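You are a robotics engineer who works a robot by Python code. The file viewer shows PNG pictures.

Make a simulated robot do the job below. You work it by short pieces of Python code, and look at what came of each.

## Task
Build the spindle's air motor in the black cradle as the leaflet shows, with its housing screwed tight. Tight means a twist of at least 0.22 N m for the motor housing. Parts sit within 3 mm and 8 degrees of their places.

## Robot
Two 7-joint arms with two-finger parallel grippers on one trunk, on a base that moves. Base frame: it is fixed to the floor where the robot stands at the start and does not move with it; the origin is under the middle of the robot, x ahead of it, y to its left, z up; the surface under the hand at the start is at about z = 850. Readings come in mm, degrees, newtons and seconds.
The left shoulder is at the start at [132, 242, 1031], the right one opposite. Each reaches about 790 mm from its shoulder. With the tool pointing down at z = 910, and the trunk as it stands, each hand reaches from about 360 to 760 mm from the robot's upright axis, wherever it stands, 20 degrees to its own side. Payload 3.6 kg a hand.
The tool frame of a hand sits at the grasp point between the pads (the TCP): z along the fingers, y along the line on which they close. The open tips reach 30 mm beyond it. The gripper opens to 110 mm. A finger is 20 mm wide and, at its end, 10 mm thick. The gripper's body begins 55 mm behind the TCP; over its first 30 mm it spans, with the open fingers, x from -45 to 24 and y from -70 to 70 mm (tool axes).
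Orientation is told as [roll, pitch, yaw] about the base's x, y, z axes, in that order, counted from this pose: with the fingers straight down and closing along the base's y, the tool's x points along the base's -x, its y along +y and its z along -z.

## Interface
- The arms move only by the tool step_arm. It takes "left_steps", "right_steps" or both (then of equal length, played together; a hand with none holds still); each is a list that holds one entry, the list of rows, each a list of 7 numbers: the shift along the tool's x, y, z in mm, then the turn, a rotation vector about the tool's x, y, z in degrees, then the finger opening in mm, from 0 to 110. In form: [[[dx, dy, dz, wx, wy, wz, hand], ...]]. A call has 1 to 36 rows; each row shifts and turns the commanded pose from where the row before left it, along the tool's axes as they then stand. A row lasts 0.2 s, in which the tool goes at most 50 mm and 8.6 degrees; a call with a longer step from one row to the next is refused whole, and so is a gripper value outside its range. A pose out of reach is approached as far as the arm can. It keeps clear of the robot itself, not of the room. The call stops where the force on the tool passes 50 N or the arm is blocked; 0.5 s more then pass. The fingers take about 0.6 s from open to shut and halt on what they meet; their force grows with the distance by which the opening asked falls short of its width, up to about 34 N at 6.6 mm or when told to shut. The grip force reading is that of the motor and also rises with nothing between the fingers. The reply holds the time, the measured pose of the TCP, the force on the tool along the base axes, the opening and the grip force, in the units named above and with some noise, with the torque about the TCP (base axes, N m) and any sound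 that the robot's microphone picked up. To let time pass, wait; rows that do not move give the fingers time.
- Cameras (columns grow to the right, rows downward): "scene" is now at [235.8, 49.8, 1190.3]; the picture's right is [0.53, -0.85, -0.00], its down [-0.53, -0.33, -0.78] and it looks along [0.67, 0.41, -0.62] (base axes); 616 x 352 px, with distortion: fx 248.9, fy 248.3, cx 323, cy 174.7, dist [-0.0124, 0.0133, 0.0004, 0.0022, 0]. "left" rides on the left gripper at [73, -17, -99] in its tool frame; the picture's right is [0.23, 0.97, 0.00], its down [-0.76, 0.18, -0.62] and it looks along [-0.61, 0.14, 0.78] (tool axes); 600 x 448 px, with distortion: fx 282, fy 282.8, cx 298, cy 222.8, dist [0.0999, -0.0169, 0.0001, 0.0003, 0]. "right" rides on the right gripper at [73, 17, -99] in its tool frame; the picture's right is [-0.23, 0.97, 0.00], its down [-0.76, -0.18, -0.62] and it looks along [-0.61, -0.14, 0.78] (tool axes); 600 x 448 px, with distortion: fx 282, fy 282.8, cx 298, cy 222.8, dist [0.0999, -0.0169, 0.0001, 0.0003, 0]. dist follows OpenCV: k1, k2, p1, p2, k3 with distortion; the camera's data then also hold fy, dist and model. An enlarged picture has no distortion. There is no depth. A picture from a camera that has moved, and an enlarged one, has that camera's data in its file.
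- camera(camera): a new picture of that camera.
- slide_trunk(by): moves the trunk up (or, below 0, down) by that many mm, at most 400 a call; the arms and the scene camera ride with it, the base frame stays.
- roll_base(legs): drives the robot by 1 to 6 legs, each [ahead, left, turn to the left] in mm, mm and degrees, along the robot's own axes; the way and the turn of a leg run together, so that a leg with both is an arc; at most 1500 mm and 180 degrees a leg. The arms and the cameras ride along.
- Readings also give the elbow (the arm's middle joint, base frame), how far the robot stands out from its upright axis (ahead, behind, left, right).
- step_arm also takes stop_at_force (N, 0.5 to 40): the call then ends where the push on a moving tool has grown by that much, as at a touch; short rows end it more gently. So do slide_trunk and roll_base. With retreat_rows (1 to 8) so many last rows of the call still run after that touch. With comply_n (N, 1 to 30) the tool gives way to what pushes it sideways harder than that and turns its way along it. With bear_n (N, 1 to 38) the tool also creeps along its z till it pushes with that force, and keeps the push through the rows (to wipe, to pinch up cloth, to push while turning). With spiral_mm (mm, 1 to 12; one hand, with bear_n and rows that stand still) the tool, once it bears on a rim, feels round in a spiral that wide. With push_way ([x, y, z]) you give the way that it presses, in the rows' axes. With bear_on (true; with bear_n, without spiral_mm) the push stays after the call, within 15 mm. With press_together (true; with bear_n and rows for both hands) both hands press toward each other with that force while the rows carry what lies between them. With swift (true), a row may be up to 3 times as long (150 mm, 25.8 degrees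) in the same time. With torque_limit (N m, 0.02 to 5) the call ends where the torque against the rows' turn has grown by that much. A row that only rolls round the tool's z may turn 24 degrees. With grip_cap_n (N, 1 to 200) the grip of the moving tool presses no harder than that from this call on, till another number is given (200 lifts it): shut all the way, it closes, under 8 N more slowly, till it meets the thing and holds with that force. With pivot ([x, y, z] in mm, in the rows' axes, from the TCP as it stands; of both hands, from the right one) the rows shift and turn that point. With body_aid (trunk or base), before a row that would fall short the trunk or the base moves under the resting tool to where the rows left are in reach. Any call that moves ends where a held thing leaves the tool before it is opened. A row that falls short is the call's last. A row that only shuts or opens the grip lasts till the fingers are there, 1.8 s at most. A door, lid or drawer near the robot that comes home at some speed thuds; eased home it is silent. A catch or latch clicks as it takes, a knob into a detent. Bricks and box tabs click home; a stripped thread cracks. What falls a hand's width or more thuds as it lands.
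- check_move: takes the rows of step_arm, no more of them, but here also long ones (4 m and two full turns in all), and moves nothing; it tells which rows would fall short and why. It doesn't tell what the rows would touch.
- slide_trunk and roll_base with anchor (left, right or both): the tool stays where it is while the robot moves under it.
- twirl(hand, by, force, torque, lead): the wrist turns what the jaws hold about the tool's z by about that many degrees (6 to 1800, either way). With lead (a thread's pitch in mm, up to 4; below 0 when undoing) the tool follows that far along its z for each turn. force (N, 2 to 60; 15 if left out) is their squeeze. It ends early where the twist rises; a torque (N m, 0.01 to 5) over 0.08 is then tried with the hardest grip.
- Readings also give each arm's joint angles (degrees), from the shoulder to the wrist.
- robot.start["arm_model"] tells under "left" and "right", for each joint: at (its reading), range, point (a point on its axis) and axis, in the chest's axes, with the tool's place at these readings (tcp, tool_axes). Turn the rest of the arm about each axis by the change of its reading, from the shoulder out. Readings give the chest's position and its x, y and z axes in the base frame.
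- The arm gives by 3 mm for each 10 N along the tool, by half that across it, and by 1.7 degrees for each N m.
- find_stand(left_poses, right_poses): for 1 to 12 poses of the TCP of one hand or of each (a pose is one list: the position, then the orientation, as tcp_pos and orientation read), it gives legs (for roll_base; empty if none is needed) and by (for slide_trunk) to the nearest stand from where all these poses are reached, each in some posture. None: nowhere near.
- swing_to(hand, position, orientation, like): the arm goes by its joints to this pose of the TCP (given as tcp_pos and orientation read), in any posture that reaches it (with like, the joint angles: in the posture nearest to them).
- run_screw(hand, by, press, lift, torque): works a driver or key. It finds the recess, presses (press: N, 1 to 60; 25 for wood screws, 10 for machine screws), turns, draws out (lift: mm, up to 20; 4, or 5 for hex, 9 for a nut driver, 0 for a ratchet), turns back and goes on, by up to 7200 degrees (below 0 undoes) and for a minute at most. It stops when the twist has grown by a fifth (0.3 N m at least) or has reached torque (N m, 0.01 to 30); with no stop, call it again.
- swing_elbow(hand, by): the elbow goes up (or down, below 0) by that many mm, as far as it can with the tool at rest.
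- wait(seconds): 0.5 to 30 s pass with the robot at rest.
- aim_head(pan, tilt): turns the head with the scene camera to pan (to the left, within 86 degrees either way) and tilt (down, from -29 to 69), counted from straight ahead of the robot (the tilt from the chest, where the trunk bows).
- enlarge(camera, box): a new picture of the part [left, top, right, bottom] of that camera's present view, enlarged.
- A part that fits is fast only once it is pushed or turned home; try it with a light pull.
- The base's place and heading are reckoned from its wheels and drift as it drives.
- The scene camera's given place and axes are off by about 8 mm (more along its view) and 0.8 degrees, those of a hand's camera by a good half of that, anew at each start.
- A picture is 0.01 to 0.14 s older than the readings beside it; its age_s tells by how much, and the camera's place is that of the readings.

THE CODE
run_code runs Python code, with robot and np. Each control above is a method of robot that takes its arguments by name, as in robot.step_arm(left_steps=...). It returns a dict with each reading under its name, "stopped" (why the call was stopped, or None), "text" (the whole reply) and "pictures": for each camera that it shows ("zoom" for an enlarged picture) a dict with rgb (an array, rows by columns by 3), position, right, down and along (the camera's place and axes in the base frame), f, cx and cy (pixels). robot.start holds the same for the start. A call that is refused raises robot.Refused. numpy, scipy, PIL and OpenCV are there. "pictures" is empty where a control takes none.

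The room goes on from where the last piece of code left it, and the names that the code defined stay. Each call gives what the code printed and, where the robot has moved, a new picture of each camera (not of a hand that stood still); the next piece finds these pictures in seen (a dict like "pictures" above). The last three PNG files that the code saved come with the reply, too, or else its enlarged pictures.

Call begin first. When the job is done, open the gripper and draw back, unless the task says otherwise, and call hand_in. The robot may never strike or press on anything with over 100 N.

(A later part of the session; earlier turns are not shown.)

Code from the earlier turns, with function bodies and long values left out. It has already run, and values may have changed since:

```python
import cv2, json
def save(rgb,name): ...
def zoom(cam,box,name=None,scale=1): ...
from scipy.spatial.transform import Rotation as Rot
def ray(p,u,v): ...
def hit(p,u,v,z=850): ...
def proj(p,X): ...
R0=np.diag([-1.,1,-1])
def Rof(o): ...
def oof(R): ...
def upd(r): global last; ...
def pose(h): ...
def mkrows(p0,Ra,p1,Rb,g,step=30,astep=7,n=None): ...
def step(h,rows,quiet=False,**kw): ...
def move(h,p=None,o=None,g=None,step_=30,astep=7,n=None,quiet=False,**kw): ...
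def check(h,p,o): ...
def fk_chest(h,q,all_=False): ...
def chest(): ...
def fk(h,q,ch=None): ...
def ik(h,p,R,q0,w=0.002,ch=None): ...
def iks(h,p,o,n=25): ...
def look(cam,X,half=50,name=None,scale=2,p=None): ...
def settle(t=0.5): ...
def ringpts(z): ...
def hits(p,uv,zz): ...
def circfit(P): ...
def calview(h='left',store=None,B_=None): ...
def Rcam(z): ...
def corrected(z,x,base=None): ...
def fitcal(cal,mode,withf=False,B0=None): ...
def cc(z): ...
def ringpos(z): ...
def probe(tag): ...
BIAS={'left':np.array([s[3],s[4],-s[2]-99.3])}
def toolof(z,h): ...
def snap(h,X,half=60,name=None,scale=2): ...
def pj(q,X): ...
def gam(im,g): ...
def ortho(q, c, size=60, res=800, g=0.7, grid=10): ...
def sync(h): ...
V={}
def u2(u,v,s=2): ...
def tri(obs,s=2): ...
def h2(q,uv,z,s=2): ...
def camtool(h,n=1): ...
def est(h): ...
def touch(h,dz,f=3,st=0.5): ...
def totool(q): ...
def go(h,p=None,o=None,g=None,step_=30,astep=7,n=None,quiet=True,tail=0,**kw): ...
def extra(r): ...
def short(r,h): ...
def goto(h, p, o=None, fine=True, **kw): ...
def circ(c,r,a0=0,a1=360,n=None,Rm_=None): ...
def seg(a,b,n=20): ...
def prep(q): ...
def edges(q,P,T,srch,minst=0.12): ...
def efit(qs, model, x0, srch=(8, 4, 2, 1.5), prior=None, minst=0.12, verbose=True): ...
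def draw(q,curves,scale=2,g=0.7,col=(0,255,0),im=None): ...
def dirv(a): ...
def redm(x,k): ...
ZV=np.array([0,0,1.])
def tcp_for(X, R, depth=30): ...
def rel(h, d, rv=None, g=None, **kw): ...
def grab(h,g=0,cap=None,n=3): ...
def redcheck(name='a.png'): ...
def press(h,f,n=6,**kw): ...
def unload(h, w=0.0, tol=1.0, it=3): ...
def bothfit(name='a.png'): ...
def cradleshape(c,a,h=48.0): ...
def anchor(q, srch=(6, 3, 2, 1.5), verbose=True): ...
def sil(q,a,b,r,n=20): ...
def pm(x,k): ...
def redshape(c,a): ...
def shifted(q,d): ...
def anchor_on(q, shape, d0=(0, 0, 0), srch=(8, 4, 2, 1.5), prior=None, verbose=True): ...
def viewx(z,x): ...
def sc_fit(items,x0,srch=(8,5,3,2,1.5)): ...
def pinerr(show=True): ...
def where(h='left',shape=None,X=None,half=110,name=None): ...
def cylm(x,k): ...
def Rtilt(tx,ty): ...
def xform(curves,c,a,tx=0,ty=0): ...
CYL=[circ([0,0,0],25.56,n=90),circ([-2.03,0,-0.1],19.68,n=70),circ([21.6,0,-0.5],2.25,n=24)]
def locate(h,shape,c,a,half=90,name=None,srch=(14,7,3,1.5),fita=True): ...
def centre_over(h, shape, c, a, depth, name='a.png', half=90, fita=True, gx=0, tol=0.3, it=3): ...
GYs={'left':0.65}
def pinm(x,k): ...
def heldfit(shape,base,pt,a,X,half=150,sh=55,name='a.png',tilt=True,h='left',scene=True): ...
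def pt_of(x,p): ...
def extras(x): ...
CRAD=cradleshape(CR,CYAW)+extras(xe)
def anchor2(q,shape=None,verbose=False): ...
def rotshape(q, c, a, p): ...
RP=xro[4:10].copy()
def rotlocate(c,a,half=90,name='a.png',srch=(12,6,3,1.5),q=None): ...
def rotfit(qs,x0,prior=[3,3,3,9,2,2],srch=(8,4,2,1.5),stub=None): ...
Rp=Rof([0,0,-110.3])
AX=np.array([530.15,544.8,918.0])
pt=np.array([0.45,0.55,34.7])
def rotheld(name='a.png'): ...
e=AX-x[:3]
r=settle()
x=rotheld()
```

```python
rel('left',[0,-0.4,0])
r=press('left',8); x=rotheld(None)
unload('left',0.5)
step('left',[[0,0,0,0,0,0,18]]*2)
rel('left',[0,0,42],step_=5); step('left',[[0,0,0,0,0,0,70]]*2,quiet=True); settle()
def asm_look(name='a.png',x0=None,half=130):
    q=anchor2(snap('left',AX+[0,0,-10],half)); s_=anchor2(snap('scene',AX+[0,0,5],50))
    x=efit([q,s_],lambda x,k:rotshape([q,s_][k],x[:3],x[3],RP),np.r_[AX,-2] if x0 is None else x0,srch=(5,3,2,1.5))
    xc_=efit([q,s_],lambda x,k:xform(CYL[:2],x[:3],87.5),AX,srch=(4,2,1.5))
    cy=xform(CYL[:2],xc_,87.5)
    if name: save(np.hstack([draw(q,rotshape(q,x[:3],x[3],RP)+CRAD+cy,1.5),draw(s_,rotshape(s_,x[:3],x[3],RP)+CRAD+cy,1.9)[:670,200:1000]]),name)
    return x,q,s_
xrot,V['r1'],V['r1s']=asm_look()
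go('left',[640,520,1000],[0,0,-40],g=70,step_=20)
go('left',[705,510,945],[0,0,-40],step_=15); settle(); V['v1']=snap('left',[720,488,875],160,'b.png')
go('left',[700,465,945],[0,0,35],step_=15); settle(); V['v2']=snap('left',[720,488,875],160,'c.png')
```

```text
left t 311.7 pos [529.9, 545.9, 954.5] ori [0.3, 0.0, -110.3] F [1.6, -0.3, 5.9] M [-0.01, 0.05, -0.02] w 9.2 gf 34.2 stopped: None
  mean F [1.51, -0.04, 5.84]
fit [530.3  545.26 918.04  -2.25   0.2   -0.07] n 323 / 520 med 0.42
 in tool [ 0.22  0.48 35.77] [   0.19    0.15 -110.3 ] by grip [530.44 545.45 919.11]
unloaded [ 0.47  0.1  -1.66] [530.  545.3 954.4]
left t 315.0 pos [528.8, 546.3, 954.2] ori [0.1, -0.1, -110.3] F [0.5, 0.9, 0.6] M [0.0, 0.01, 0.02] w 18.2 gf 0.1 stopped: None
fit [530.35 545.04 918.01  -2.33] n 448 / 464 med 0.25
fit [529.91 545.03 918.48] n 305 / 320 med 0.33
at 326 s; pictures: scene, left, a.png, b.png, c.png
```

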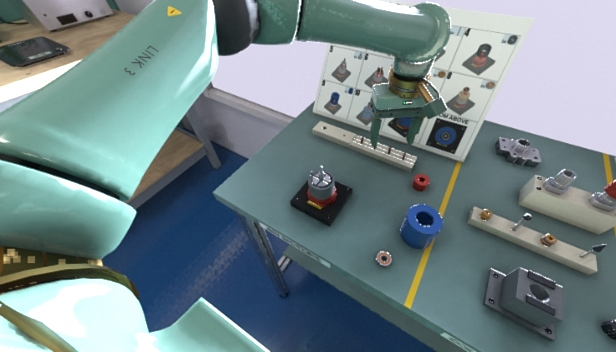

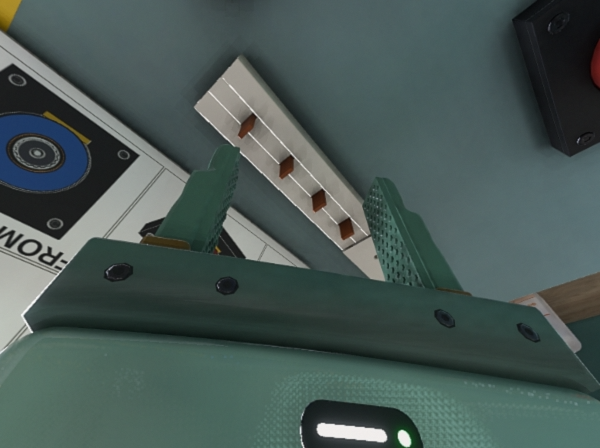

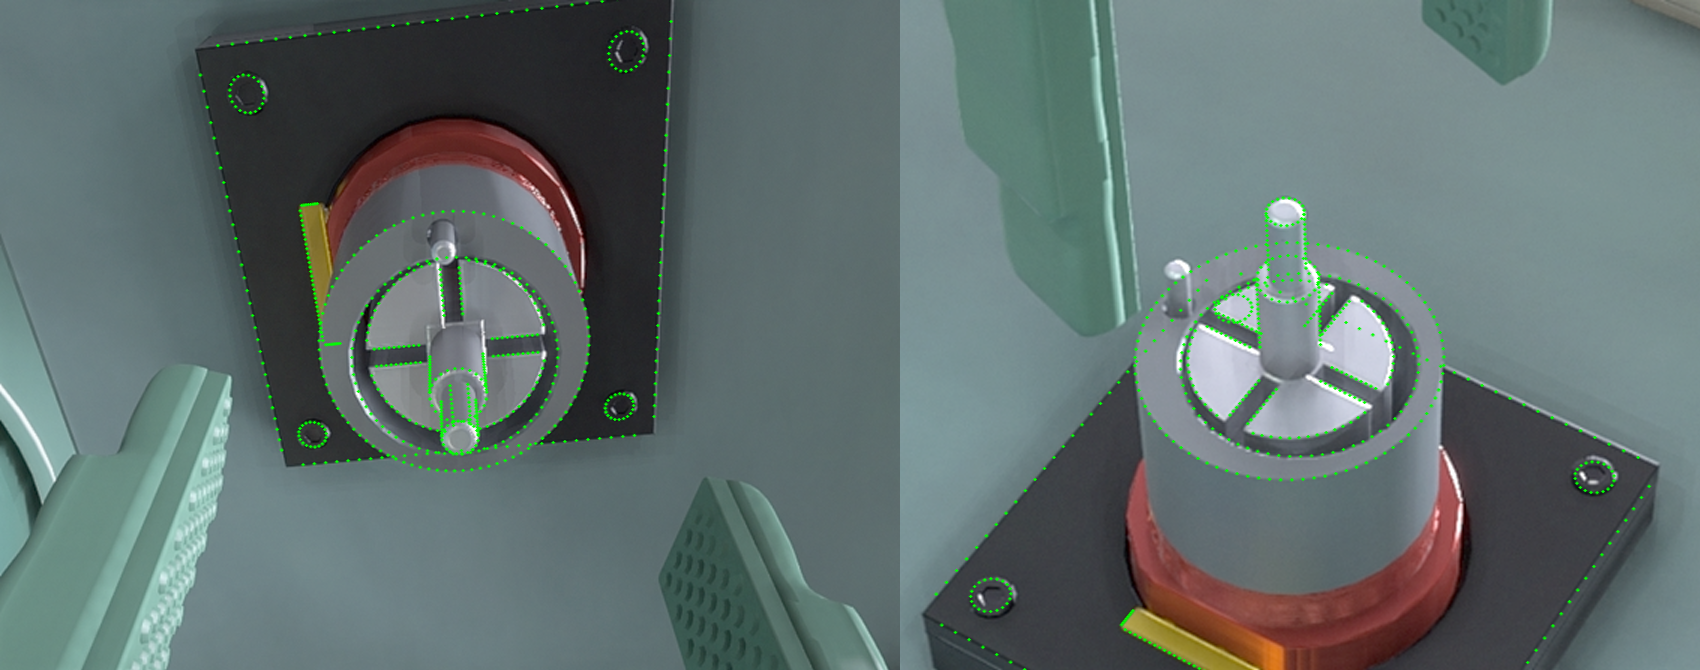

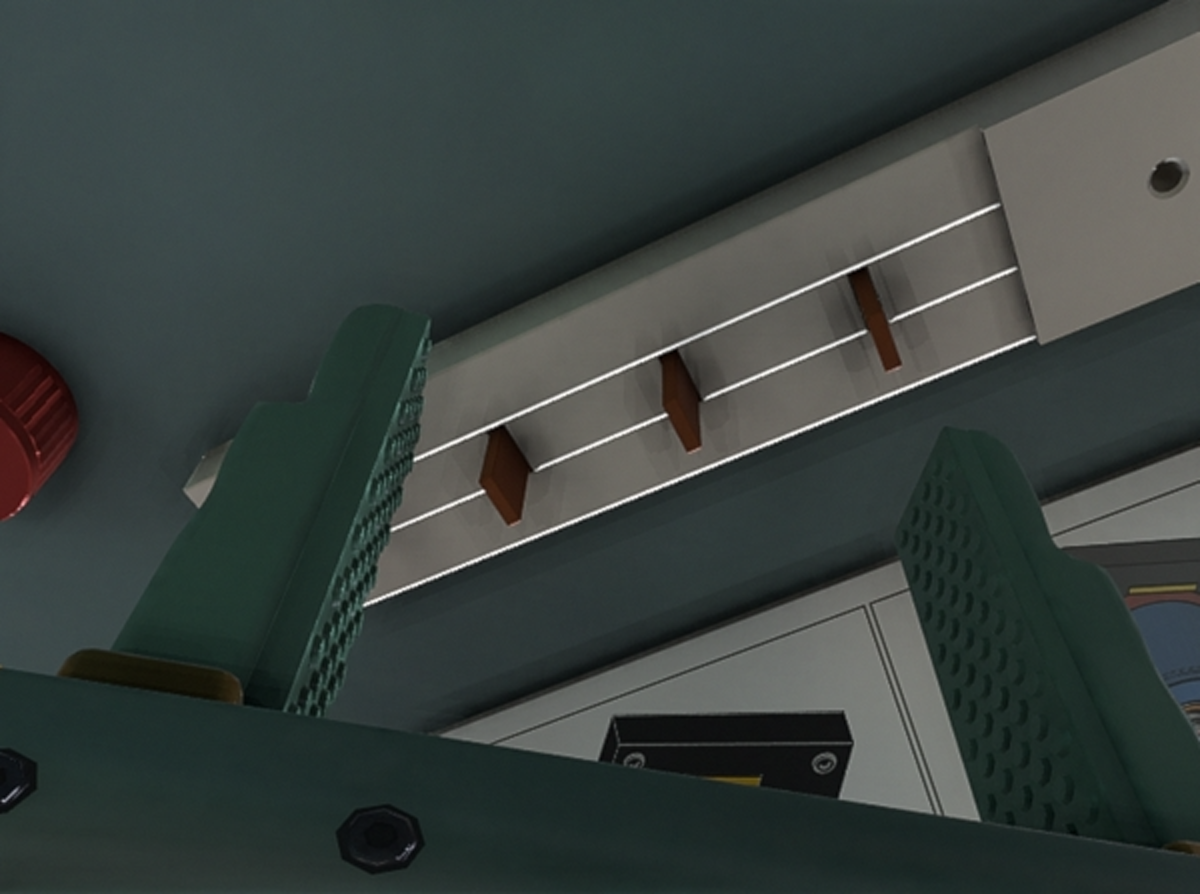

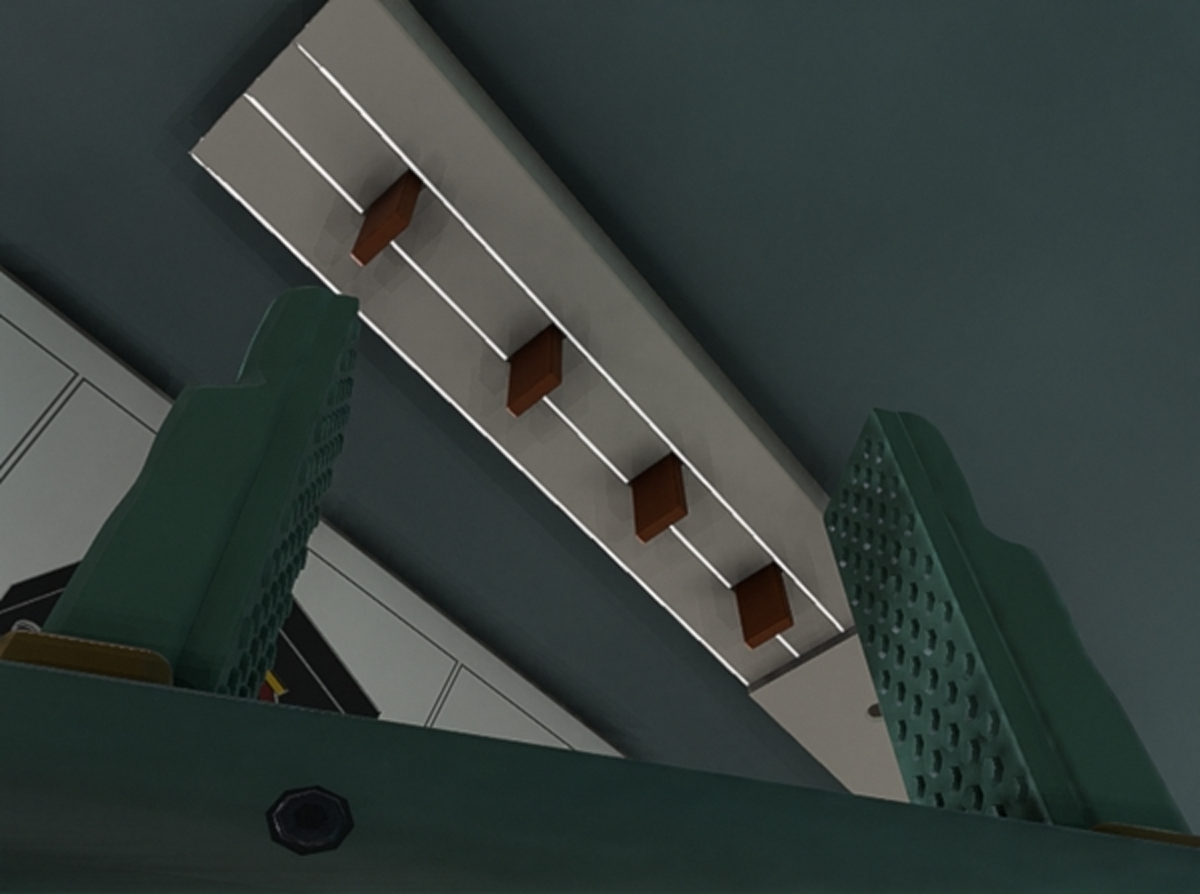

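```python
for a,b in [((893,369),(750,645)),((694,450),(643,539)),((514,523),(513,413))]:
    print(tri([(V['v1'],a),(V['v2'],b)]))
print(h2(V['v2'],(357,262),885))
print('rack',tri([(V['v1'],(999,206)),(V['v2'],(843,630))]),tri([(V['v1'],(1035,338)),(V['v2'],(748,683))]))
go('left',[712,520,935],[0,0,35],step_=15); settle(); V['v3']=snap('left',[720.5,539,878],50,'a.png')
go('left',[715,550,935],[0,0,-60],step_=15); settle(); V['v4']=snap('left',[720.5,539,878],50,'b.png')
go('left',[718,539,925],[0,0,-1.85],step_=15,g=24); settle(); V['v5']=snap('left',[720.5,539,878],50,'c.png')
```

```text
(array([725.98, 540.97, 883.88]), [0.08, 0.08])
(array([724.57, 504.98, 884.45]), [0.1, 0.1])
(array([723.62, 468.89, 884.4 ]), [0.27, 0.27])
[722.9  432.83 885.  ]
rack (array([715.88, 566.49, 865.43]), [0.08, 0.08]) (array([742.07, 565.72, 865.2 ]), [0.07, 0.07])
at 335 s; pictures: scene, left, a.png, b.png, c.png
```

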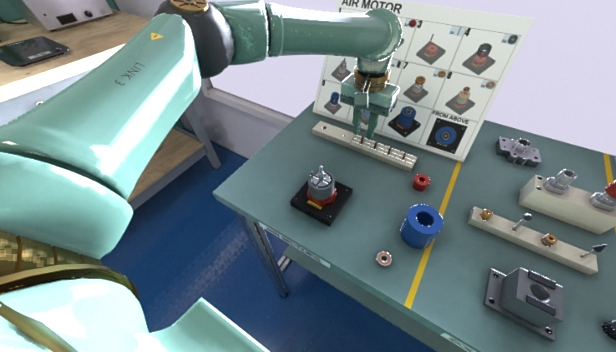

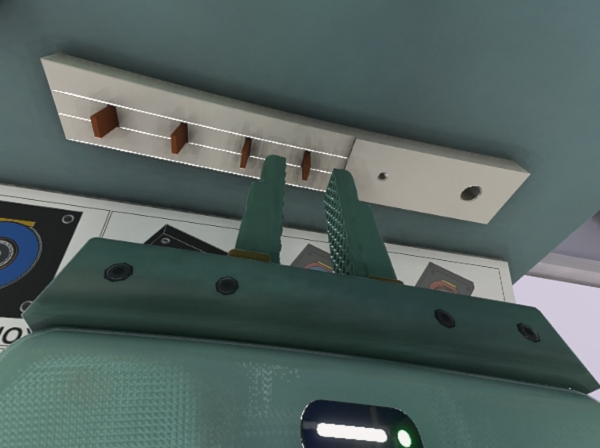

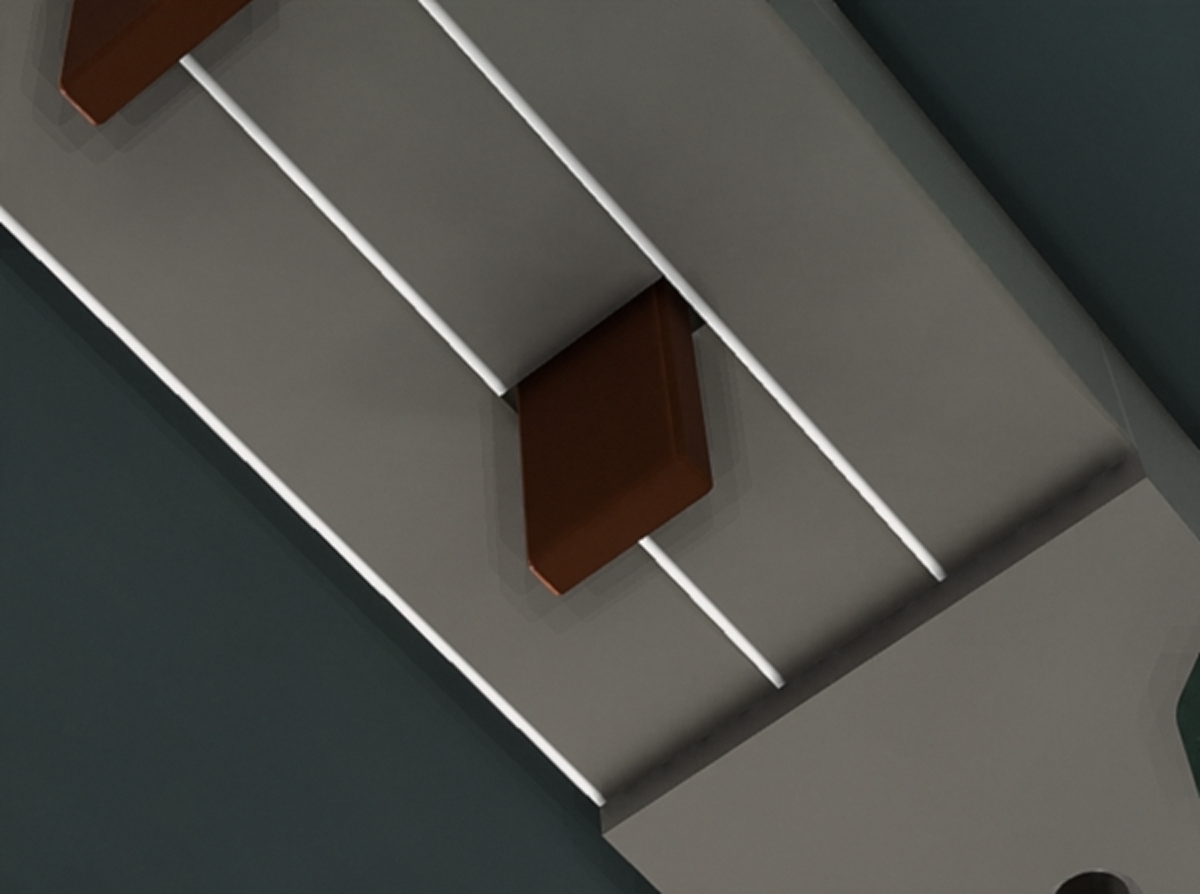

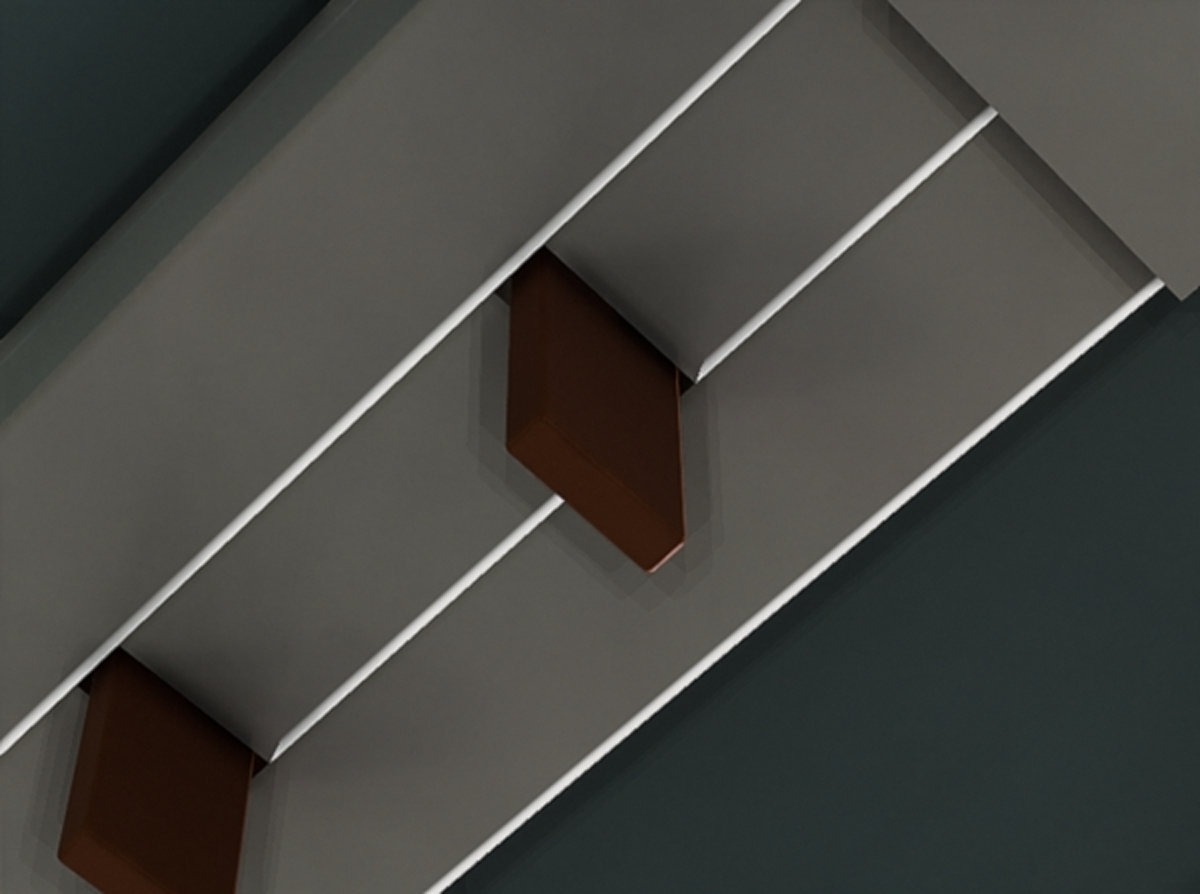

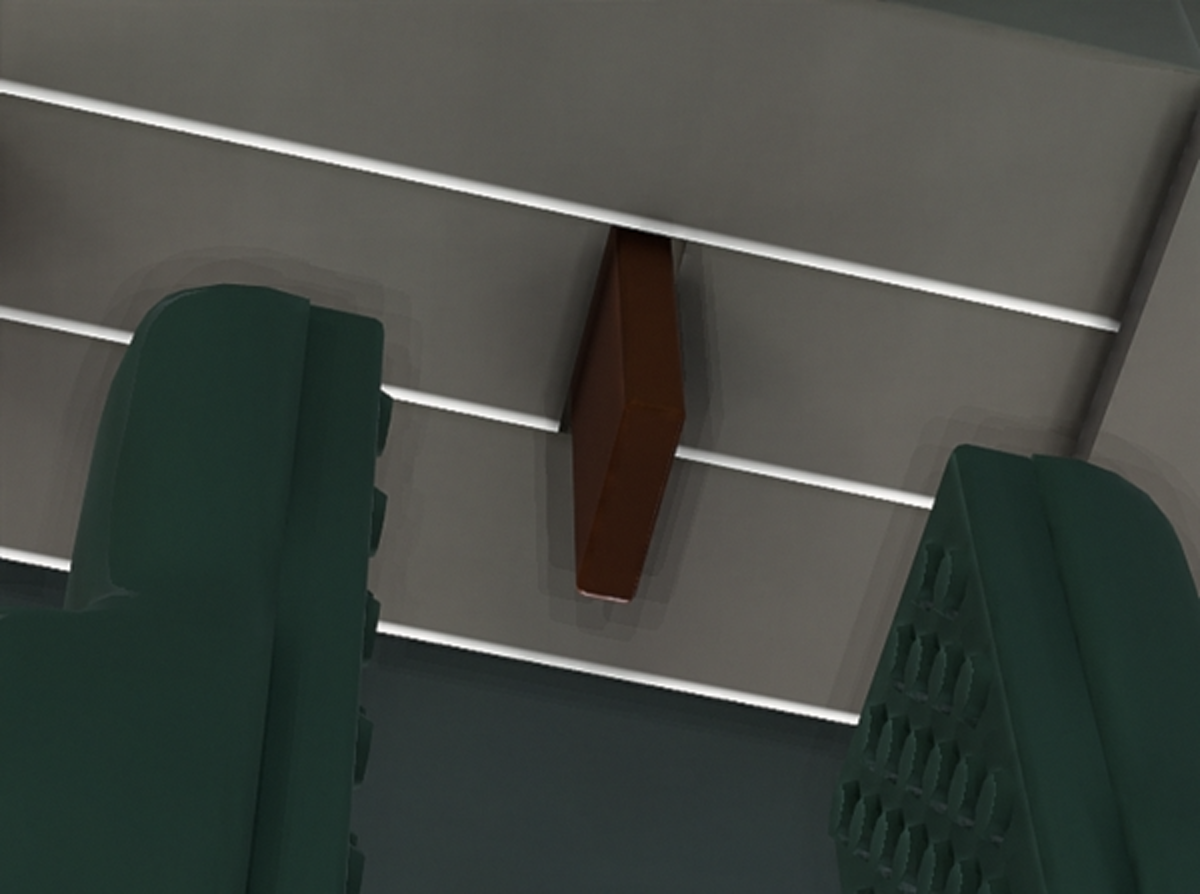

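```python
def boxsil(q,c,M,w,t,h,zlim=None,n=12,bottom=False,zmin=0):
    # silhouette edges of a box; origin = middle of the top face; M columns = box axes
    c=np.array(c,float); v=M.T@(q['position']-c); L=[]
    vis={('x',1):v[0]>w/2,('x',-1):v[0]<-w/2,('y',1):v[1]>t/2,('y',-1):v[1]<-t/2}
    hh=h if zlim is None else zlim
    for sx in(-1,1):
        for sy in(-1,1):
            if vis[('x',sx)]!=vis[('y',sy)]: L.append(seg([sx*w/2,sy*t/2,-1-zmin],[sx*w/2,sy*t/2,-hh+1],n))
    for s in(-1,1):
        if not vis[('x',s)] and zmin==0: L.append(seg([s*w/2,-t*.3,0],[s*w/2,t*.3,0],6))
        if not vis[('y',s)] and zmin==0: L.append(seg([-w*.42,s*t/2,0],[w*.42,s*t/2,0],n))
        if bottom:
            if vis[('x',s)]: L.append(seg([s*w/2,-t*.3,-h],[s*w/2,t*.3,-h],6))
            if vis[('y',s)]: L.append(seg([-w*.42,s*t/2,-h],[w*.42,s*t/2,-h],n))
    return [(P@M.T+c,T@M.T) for P,T in L]
def Mof(a,tx=0,ty=0): return Rtilt(tx,ty)@Rot.from_euler('z',a,degrees=True).as_matrix()
qs=[V['v3'],V['v4'],V['v5']]
far=[(546,581),(668,558),(604,598)]
offs=[h2(q,uv,884.3)-[725.9,540.9,884.3] for q,uv in zip(qs,far)]; print(offs)
def m(x,k): return boxsil(qs[k],x[:3]+np.r_[x[8+2*k:10+2*k],0],Mof(x[3],x[4],x[5]),x[6],x[7],28,15)
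x0=np.r_[720.4,541.1,884.3,-1.85,0,0,11,2.9,np.concatenate([o[:2] for o in offs])]
xv=efit(qs,m,x0,srch=(8,4,2,1.5),prior=[2,2,2,5,3,3,2,1]+[.3]*6)
save(np.hstack([draw(qs[k],m(xv,k),2)[200:700,400:800] for k in range(3)]),'a.png')
```

```text
[array([ 0.08, -0.49,  0.  ]), array([-0.79, -1.85,  0.  ]), array([-0.67, -0.59,  0.  ])]
fit [720.75 541.03 884.11  -1.73  -0.53  -0.07  10.2    2.79   0.17  -0.52  -0.87  -1.88  -0.67  -0.53] n 126 / 126 med 0.14
at 335 s; pictures: a.png
```

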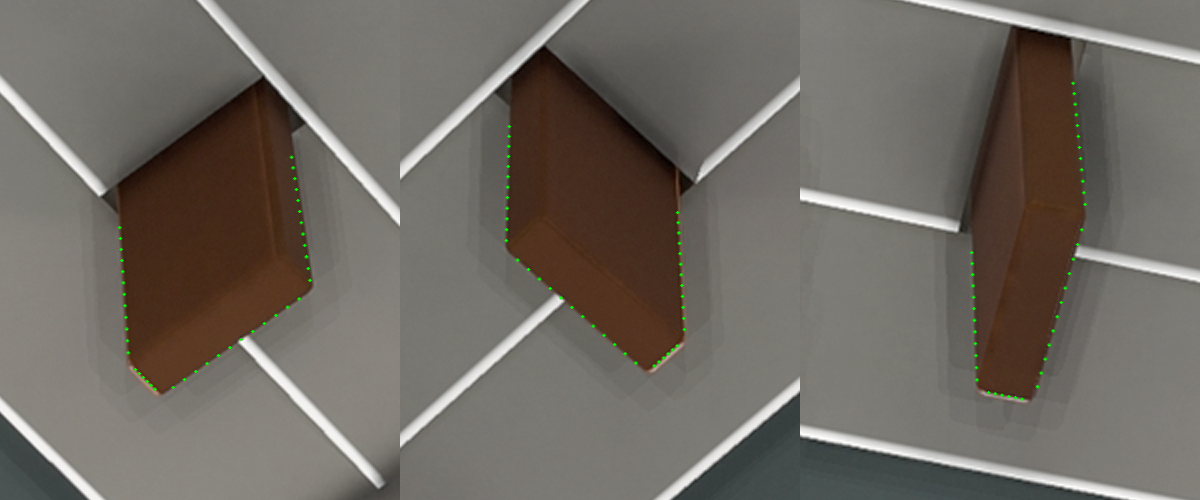

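```python
VW,VT,VH=10.25,2.8,28.5
VAN={k:np.array([720.4,540.3,884.2])+36.0*i*dirv(-91.8) for i,k in enumerate('ABCD')}
GY=0.55; GYs['left']=GY
def vlocate(c,name='a.png',zl=15):
    q=snap('left',c-[0,0,6],50); P,R=q['tool']
    P2=pose('left')[0]+BIAS['left']; q=shifted(q,np.array([0,0,(P2[2]-P[2])/2])); P,R=q['tool']
    # coarse: brown blob nearest to the expected place
    im=q['rgb'].astype(float); br=((im[...,0]-im[...,2])/(im.sum(2)+5)>0.15).astype(np.uint8)
    n,lab,st,ce=cv2.connectedComponentsWithStats(br); u0=pj(q,c-[0,0,9])[0]
    j=min([j for j in range(1,n) if st[j,4]>500],key=lambda j:np.linalg.norm(ce[j]-u0))
    d=hits(q,[ce[j]],c[2]-9)[0]-(c-[0,0,9]); d=np.clip(d,-3,3)
    m=lambda x,k:boxsil(q,[x[0],x[1],c[2]],Mof(x[2],x[3],x[4]),VW,VT,VH,zl)
    x=efit([q],m,[c[0]+d[0],c[1]+d[1],-1.8,0,0],srch=(10,5,2.5,1.5),prior=[3,3,3,2,1])
    X=np.array([x[0],x[1],c[2]]); print(' rel',(R.T@(X-P)).round(2),oof(R).round(2))
    if name: save(draw(q,m(x,0)),name)
    return X,x,P,R
def pickvane(k):
    c=VAN[k]; Rg=Rof([0,0,-1.8]); tgt=np.array([-5.3,GY,0])
    goto('left',c-Rg@(tgt+[0,0,36]),Rg,g=16,step_=15)
    X,x,P,R=vlocate(c,None)
    rel('left',X-(P+R@(tgt+[0,0,21])),step_=3,stop_at_force=4); settle()
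    for i in range(3):
        X,x,P,R=vlocate(c)
        e=X-(P+R@(tgt+[0,0,21]))
        if abs(e[1])<0.3 and abs(e[0])<0.6: break
        if i<2: rel('left',[e[0],e[1],0]); settle()
    vin=R.T@(X-P)
    step('left',[[0,0,0,0,0,0,8]]*2,quiet=True)
    grab('left',0); r=settle(); print(r['left_mean force'])
    rel('left',[0,0,16],step_=1.5,stop_at_force=6); rel('left',[0,0,20],step_=8); r=settle(); short(r,'left')
    return vin
vin=pickvane('A'); print(vin)
P,R=est('left'); q=snap('left',P+R@[-5,0,42],50,'b.png'); s_=snap('scene',P+R@[-5,0,42],50,'c.png')
```

```text
fit [721.15 541.03  -1.9   -0.7    0.55] n 42 / 42 med 0.16
 rel [-6.22  0.72 35.79] [ 0.04  0.02 -1.72]
fit [720.14 539.57  -1.65  -0.69   0.89] n 42 / 42 med 0.17
 rel [-5.4  -0.47 20.97] [ 0.03  0.05 -1.7 ]
fit [720.78 539.94  -1.72  -0.87   0.66] n 42 / 42 med 0.18
 rel [-5.41  1.41 20.67] [ 0.03  0.11 -1.76]
fit [719.91 540.35  -1.79  -0.73   0.63] n 42 / 42 med 0.17
 rel [-4.95  0.16 21.5 ] [ 0.21  0.11 -1.73]
left t 342.5 pos [715.3, 540.8, 906.0] ori [0.0, 0.2, -1.8] F [0.4, -1.0, 0.7] M [0.0, 0.02, -0.02] w 1.7 gf 33.8 stopped: None
[0.42, -0.51, 0.93]
left t 347.0 pos [714.5, 540.8, 942.3] ori [0.0, 0.2, -1.8] F [-1.8, -0.8, 0.5] M [0.0, 0.0, -0.02] w 1.7 gf 33.6 stopped: None
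[-4.95281022  0.15772817 21.50339409]
at 347 s; pictures: scene, left, a.png, b.png, c.png
```

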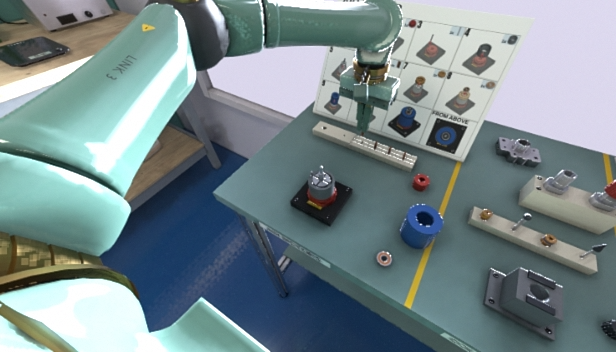

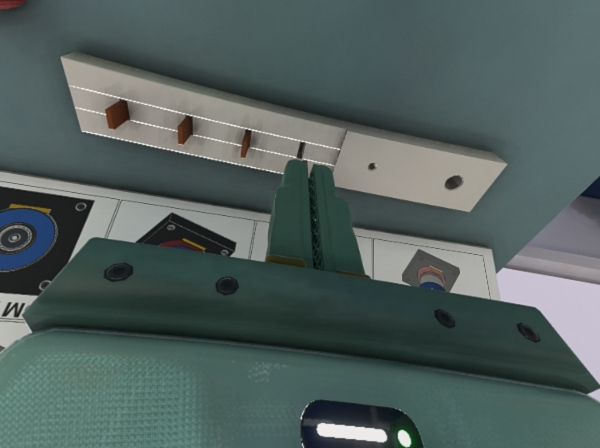

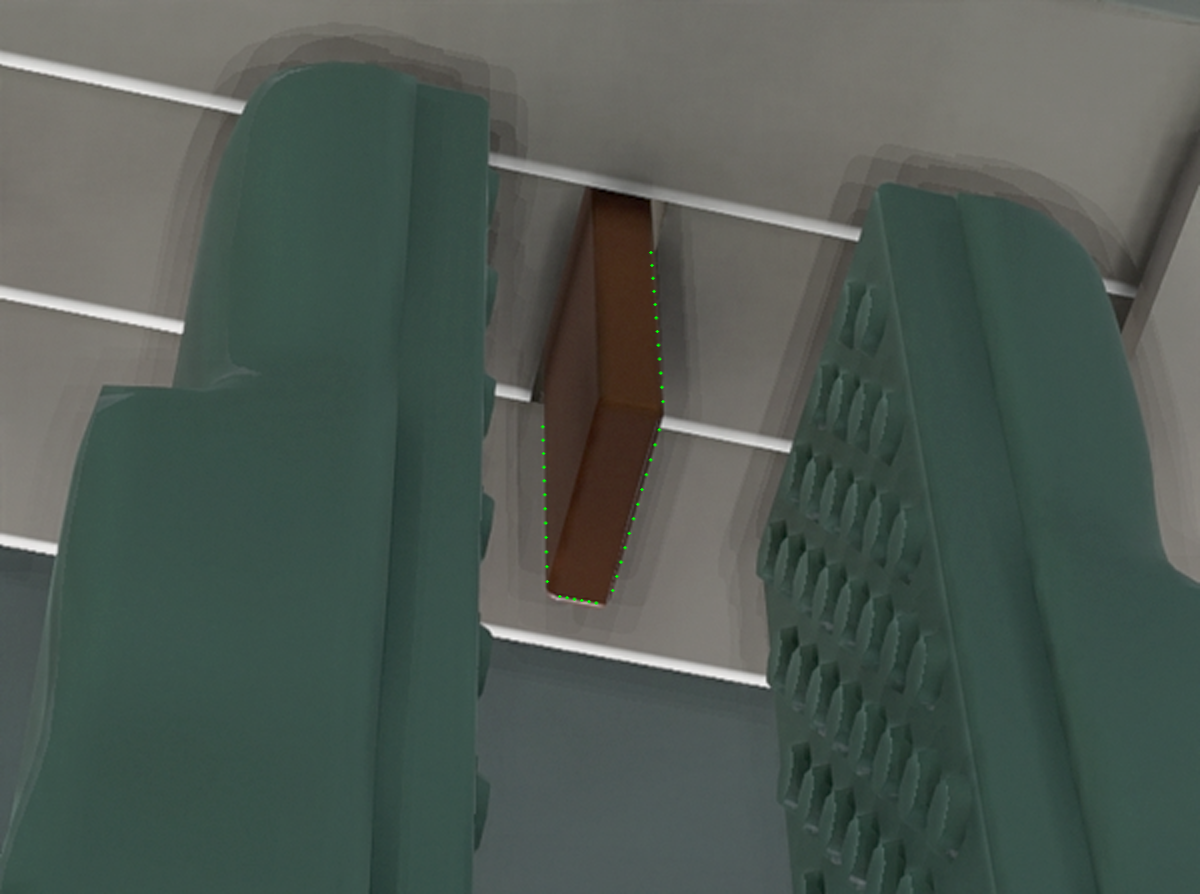

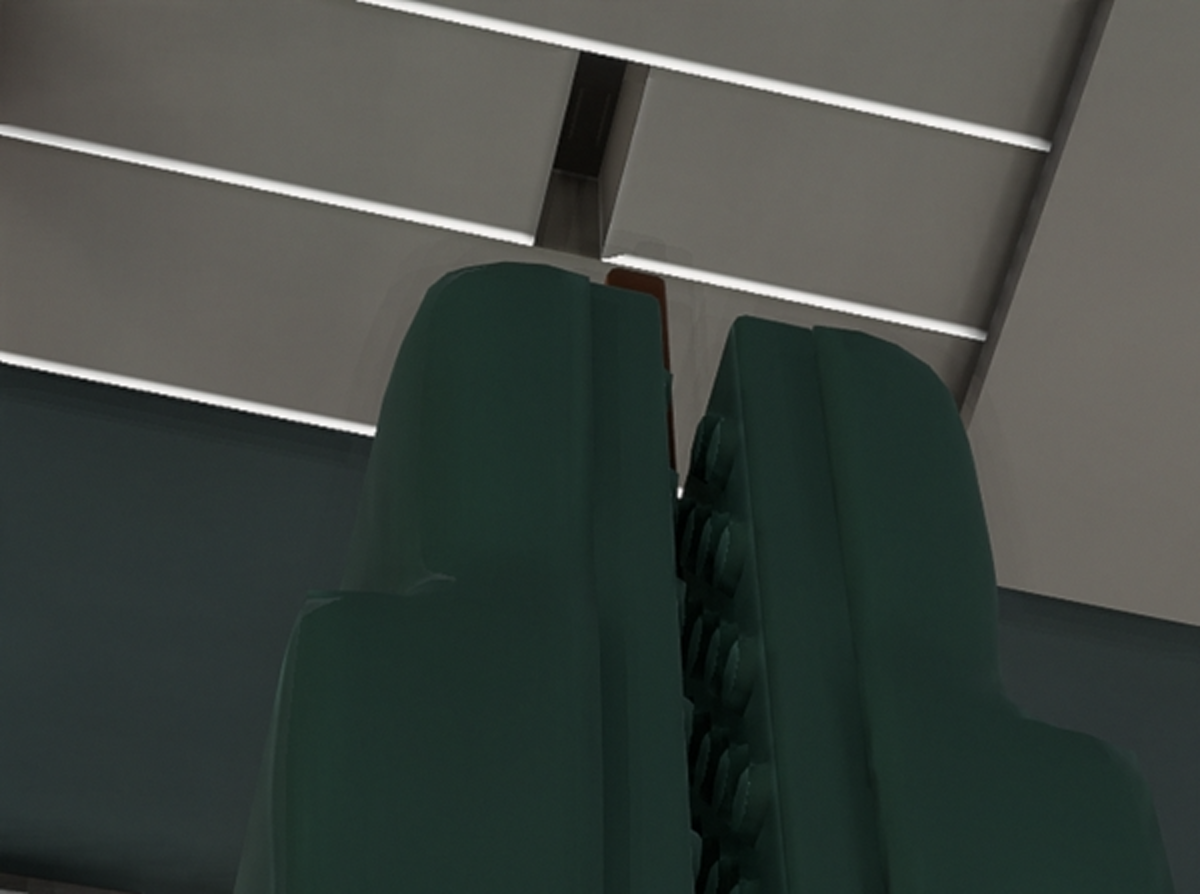

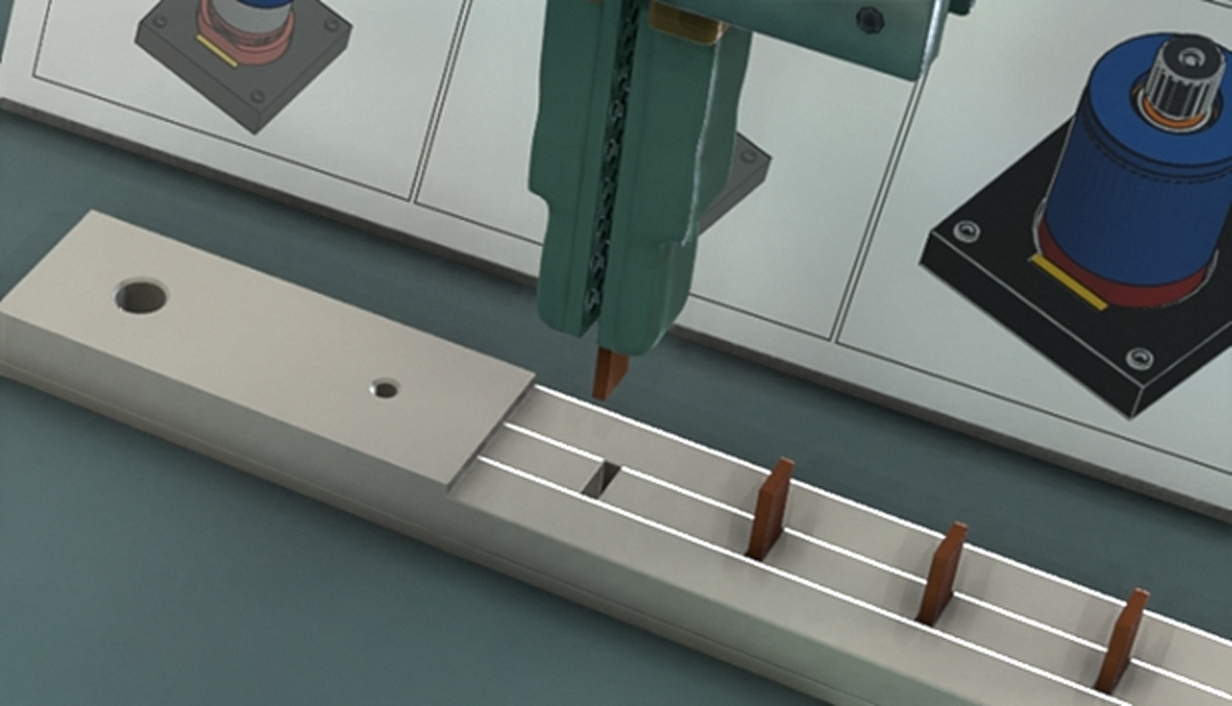

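```python
t=totool(q); print([h2(t,uv,50) for uv in [(608,272),(637,272),(665,278)]])
VB=np.array([-5.0,0.5,50.0])   # middle of the vane's lower end in the tool frame
RO=xrot[:3].copy(); RAng=xrot[3]
def slotpose(phi,r=11.2,dz=3): 
    Rp=Rof([0,0,phi-180]); return RO+dirv(phi)*r+ZV*dz-Rp@VB,Rp
phi=RAng+180
rel('left',[0,0,80],step_=20)
p,Rp=slotpose(phi,13.5,50); go('left',p,Rp,step_=20)
p,Rp=slotpose(phi,13.0,4); goto('left',p,Rp,step_=5,stop_at_force=4)
q=anchor2(snap('left',AX+[0,0,-10],120)); s_=anchor2(snap('scene',AX+[0,0,5],50)); P,R=q['tool']
x=efit([q,s_],lambda x,k:rotshape([q,s_][k],x[:3],x[3],RP),np.r_[RO,RAng],srch=(3,2,1.5),prior=[.5,.5,.5,2])
c=P+R@(VB-[0,0,VH]); M=Mof(phi-180); print(P+R@VB)
save(draw(q,rotshape(q,x[:3],x[3],RP)+CRAD+boxsil(q,c,M,VW,VT,VH,bottom=True,zmin=10)),'a.png')
save(draw(s_,rotshape(s_,x[:3],x[3],RP)+boxsil(s_,c,M,VW,VT,VH,bottom=True,zmin=10),3)[100:900,400:1400],'b.png')
```

```text
[array([-0.01, -0.95, 50.  ]), array([ 0.3 ,  0.45, 50.  ]), array([ 0.29,  1.88, 50.  ])]
fit [530.76 545.36 917.46  -1.74] n 198 / 464 med 0.35
[517.83703791 545.4822514  920.91806879]
at 355 s; pictures: scene, left, a.png, b.png
```

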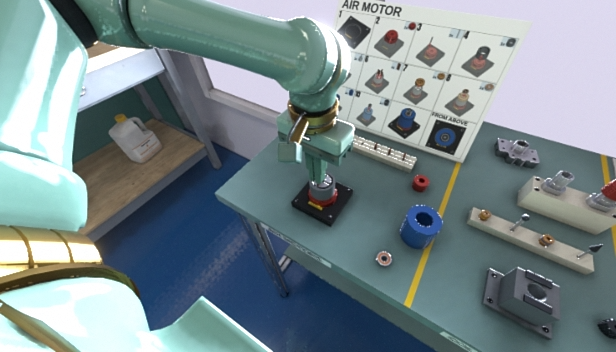

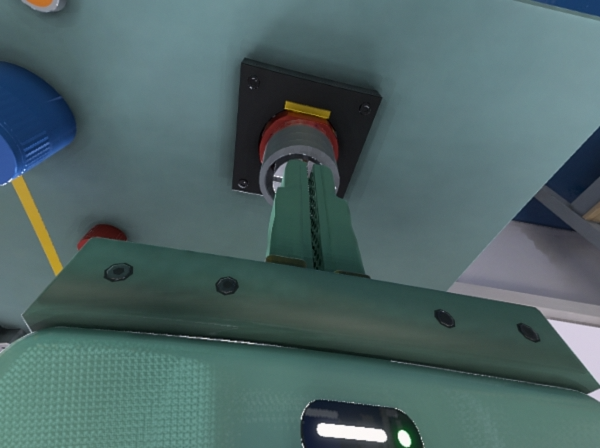

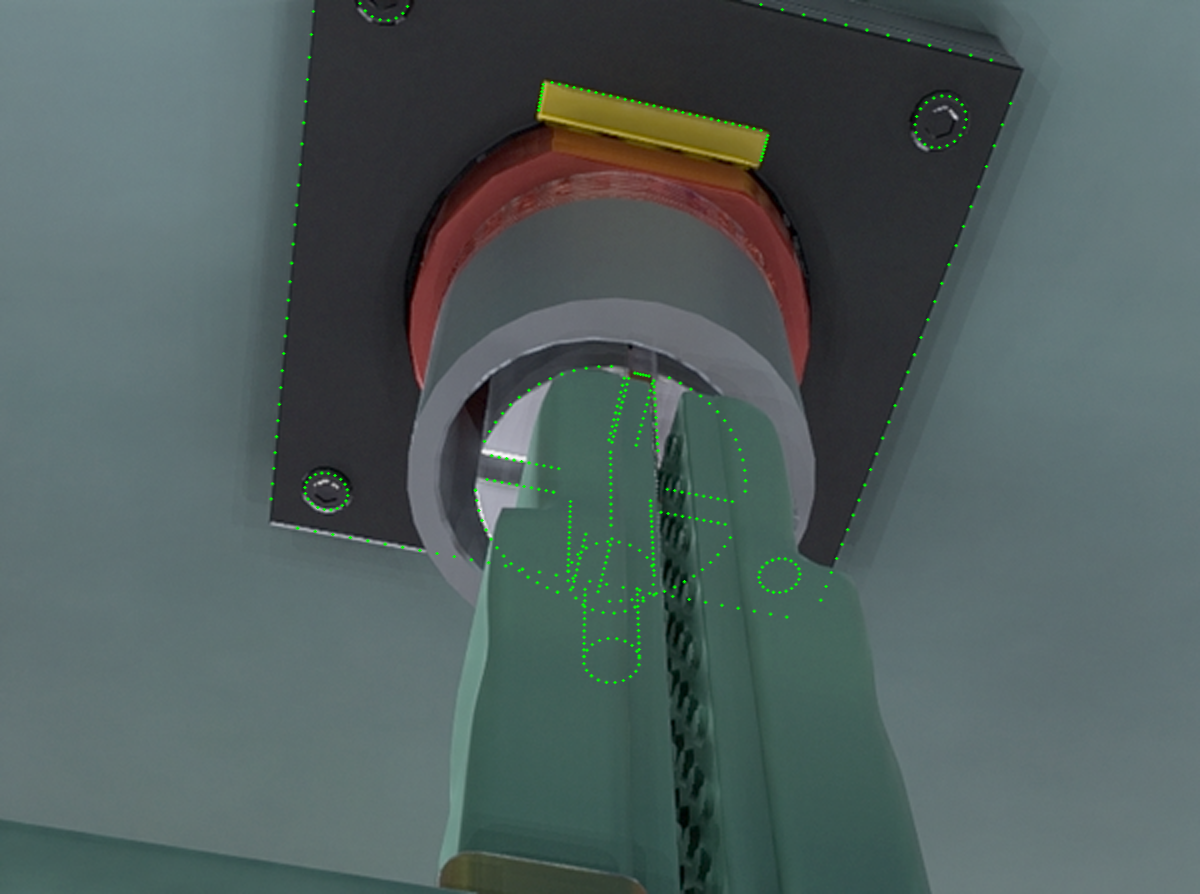

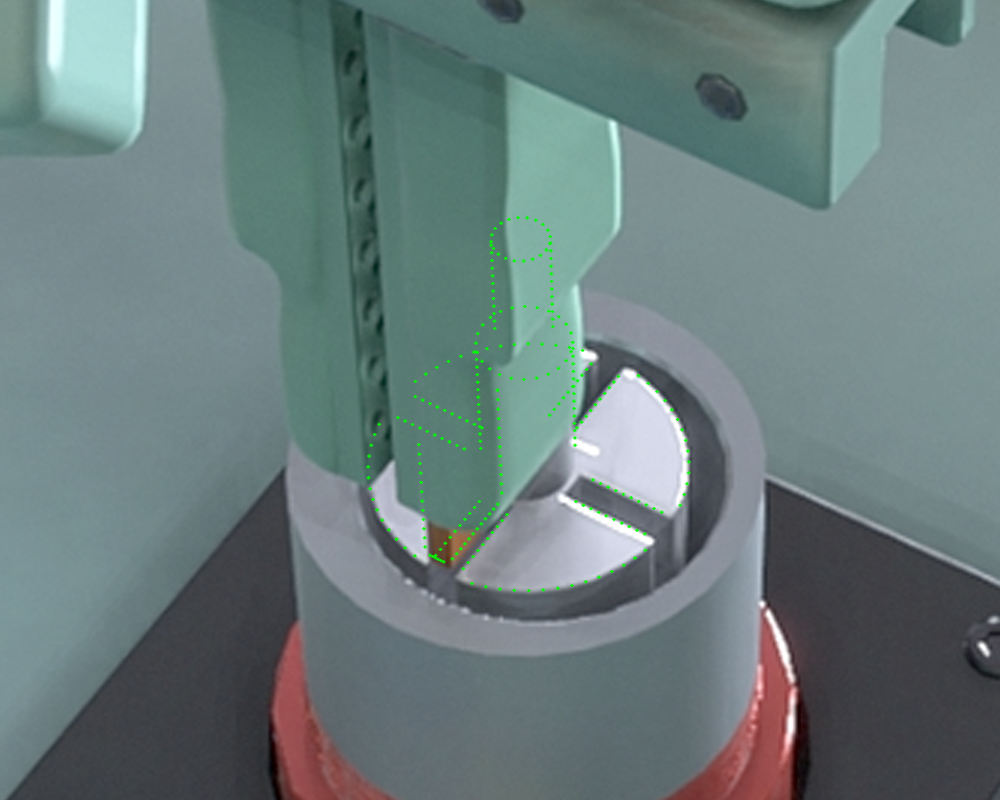

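```python
def vaneview(phi,name='a.png'):
    qw=snap('left',AX+[0,0,-10],120); qa=anchor2(qw); d=qa['position']-qw['position']
    z=shifted(snap('left',RO+dirv(phi)*12-d,50),d); P,R=z['tool']
    e=dirv(phi); n=dirv(phi+90)
    def slot(c,a):
        e=dirv(a); n=dirv(a+90); L=[]
        for s in(-1,1):
            b=c+e*16.95+n*s*1.72; L.append(seg(b-ZV*0.8,b-ZV*5,10))
            L.append(circ(c,RP[0],a+s*9,a+s*60,n=16))
        return L
    vb=P+R@VB; print('vane end',vb.round(2),'r',round((vb-RO)@e,2),'t',round((vb-RO)@n,2),'yaw',round(oof(R)[2]+180-phi,2),oof(R).round(2))
    im=draw(z,slot(RO,phi),4,0.6); im=draw(z,boxsil(z,P+R@(VB-[0,0,VH]),R@R0,VW,VT,VH,bottom=True,zmin=18),4,im=im,col=(255,255,0))
    u,v=pj(z,RO+e*16)[0]*4; u=int(u);v=int(v)
    raw=draw(z,[],4,0.6)
    if name: save(np.hstack([im[v-250:v+250,u-300:u+300],raw[v-250:v+250,u-300:u+300]]),name)
    return z,vb
z,vb=vaneview(phi)
```

```text
vane end [517.83 545.48 920.92] r 12.52 t 0.07 yaw 0.2 [ 0.02 -0.   -2.12]
at 355 s; pictures: a.png
```

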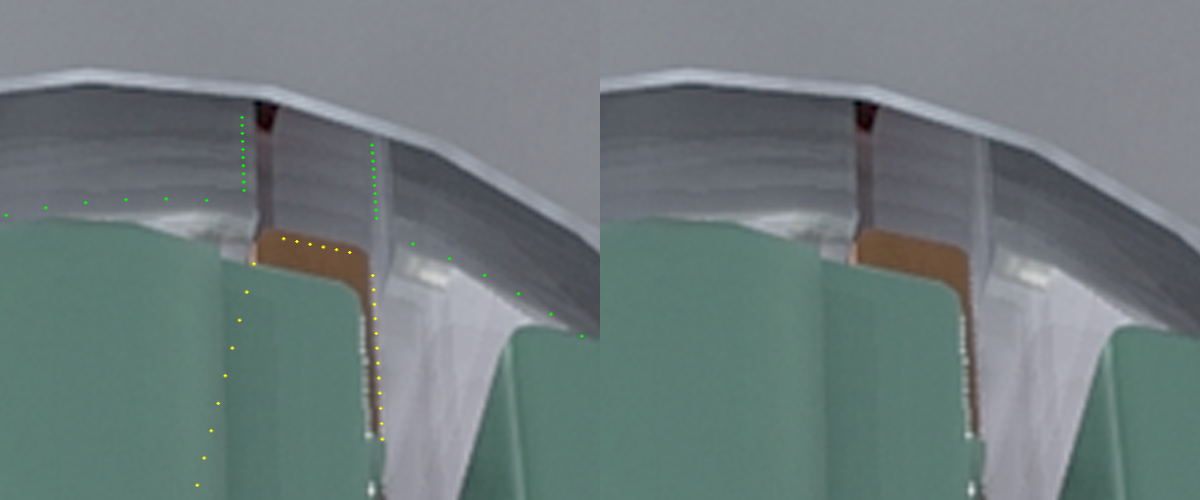

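```python
RO=np.array([530.55,545.3,917.9])
rel('left',[0.6,0.35,-1.5],n=2); settle(); z,vb=vaneview(phi,'a.png')
r=touch('left',8,3,0.4); r=settle(); print(r['left_mean force'],r['left_moment'])
z,vb=vaneview(phi,'b.png')
```

```text
vane end [517.87 546.14 919.25] r 12.7 t -0.32 yaw -0.1 [-0.06  0.13 -2.42]
[0.07, -0.11, -0.44] [-0.02, 0.0, 0.01]
vane end [517.3  545.95 911.54] r 13.26 t -0.11 yaw -0.03 [-0.04  0.11 -2.36]
at 361 s; pictures: scene, left, a.png, b.png
```

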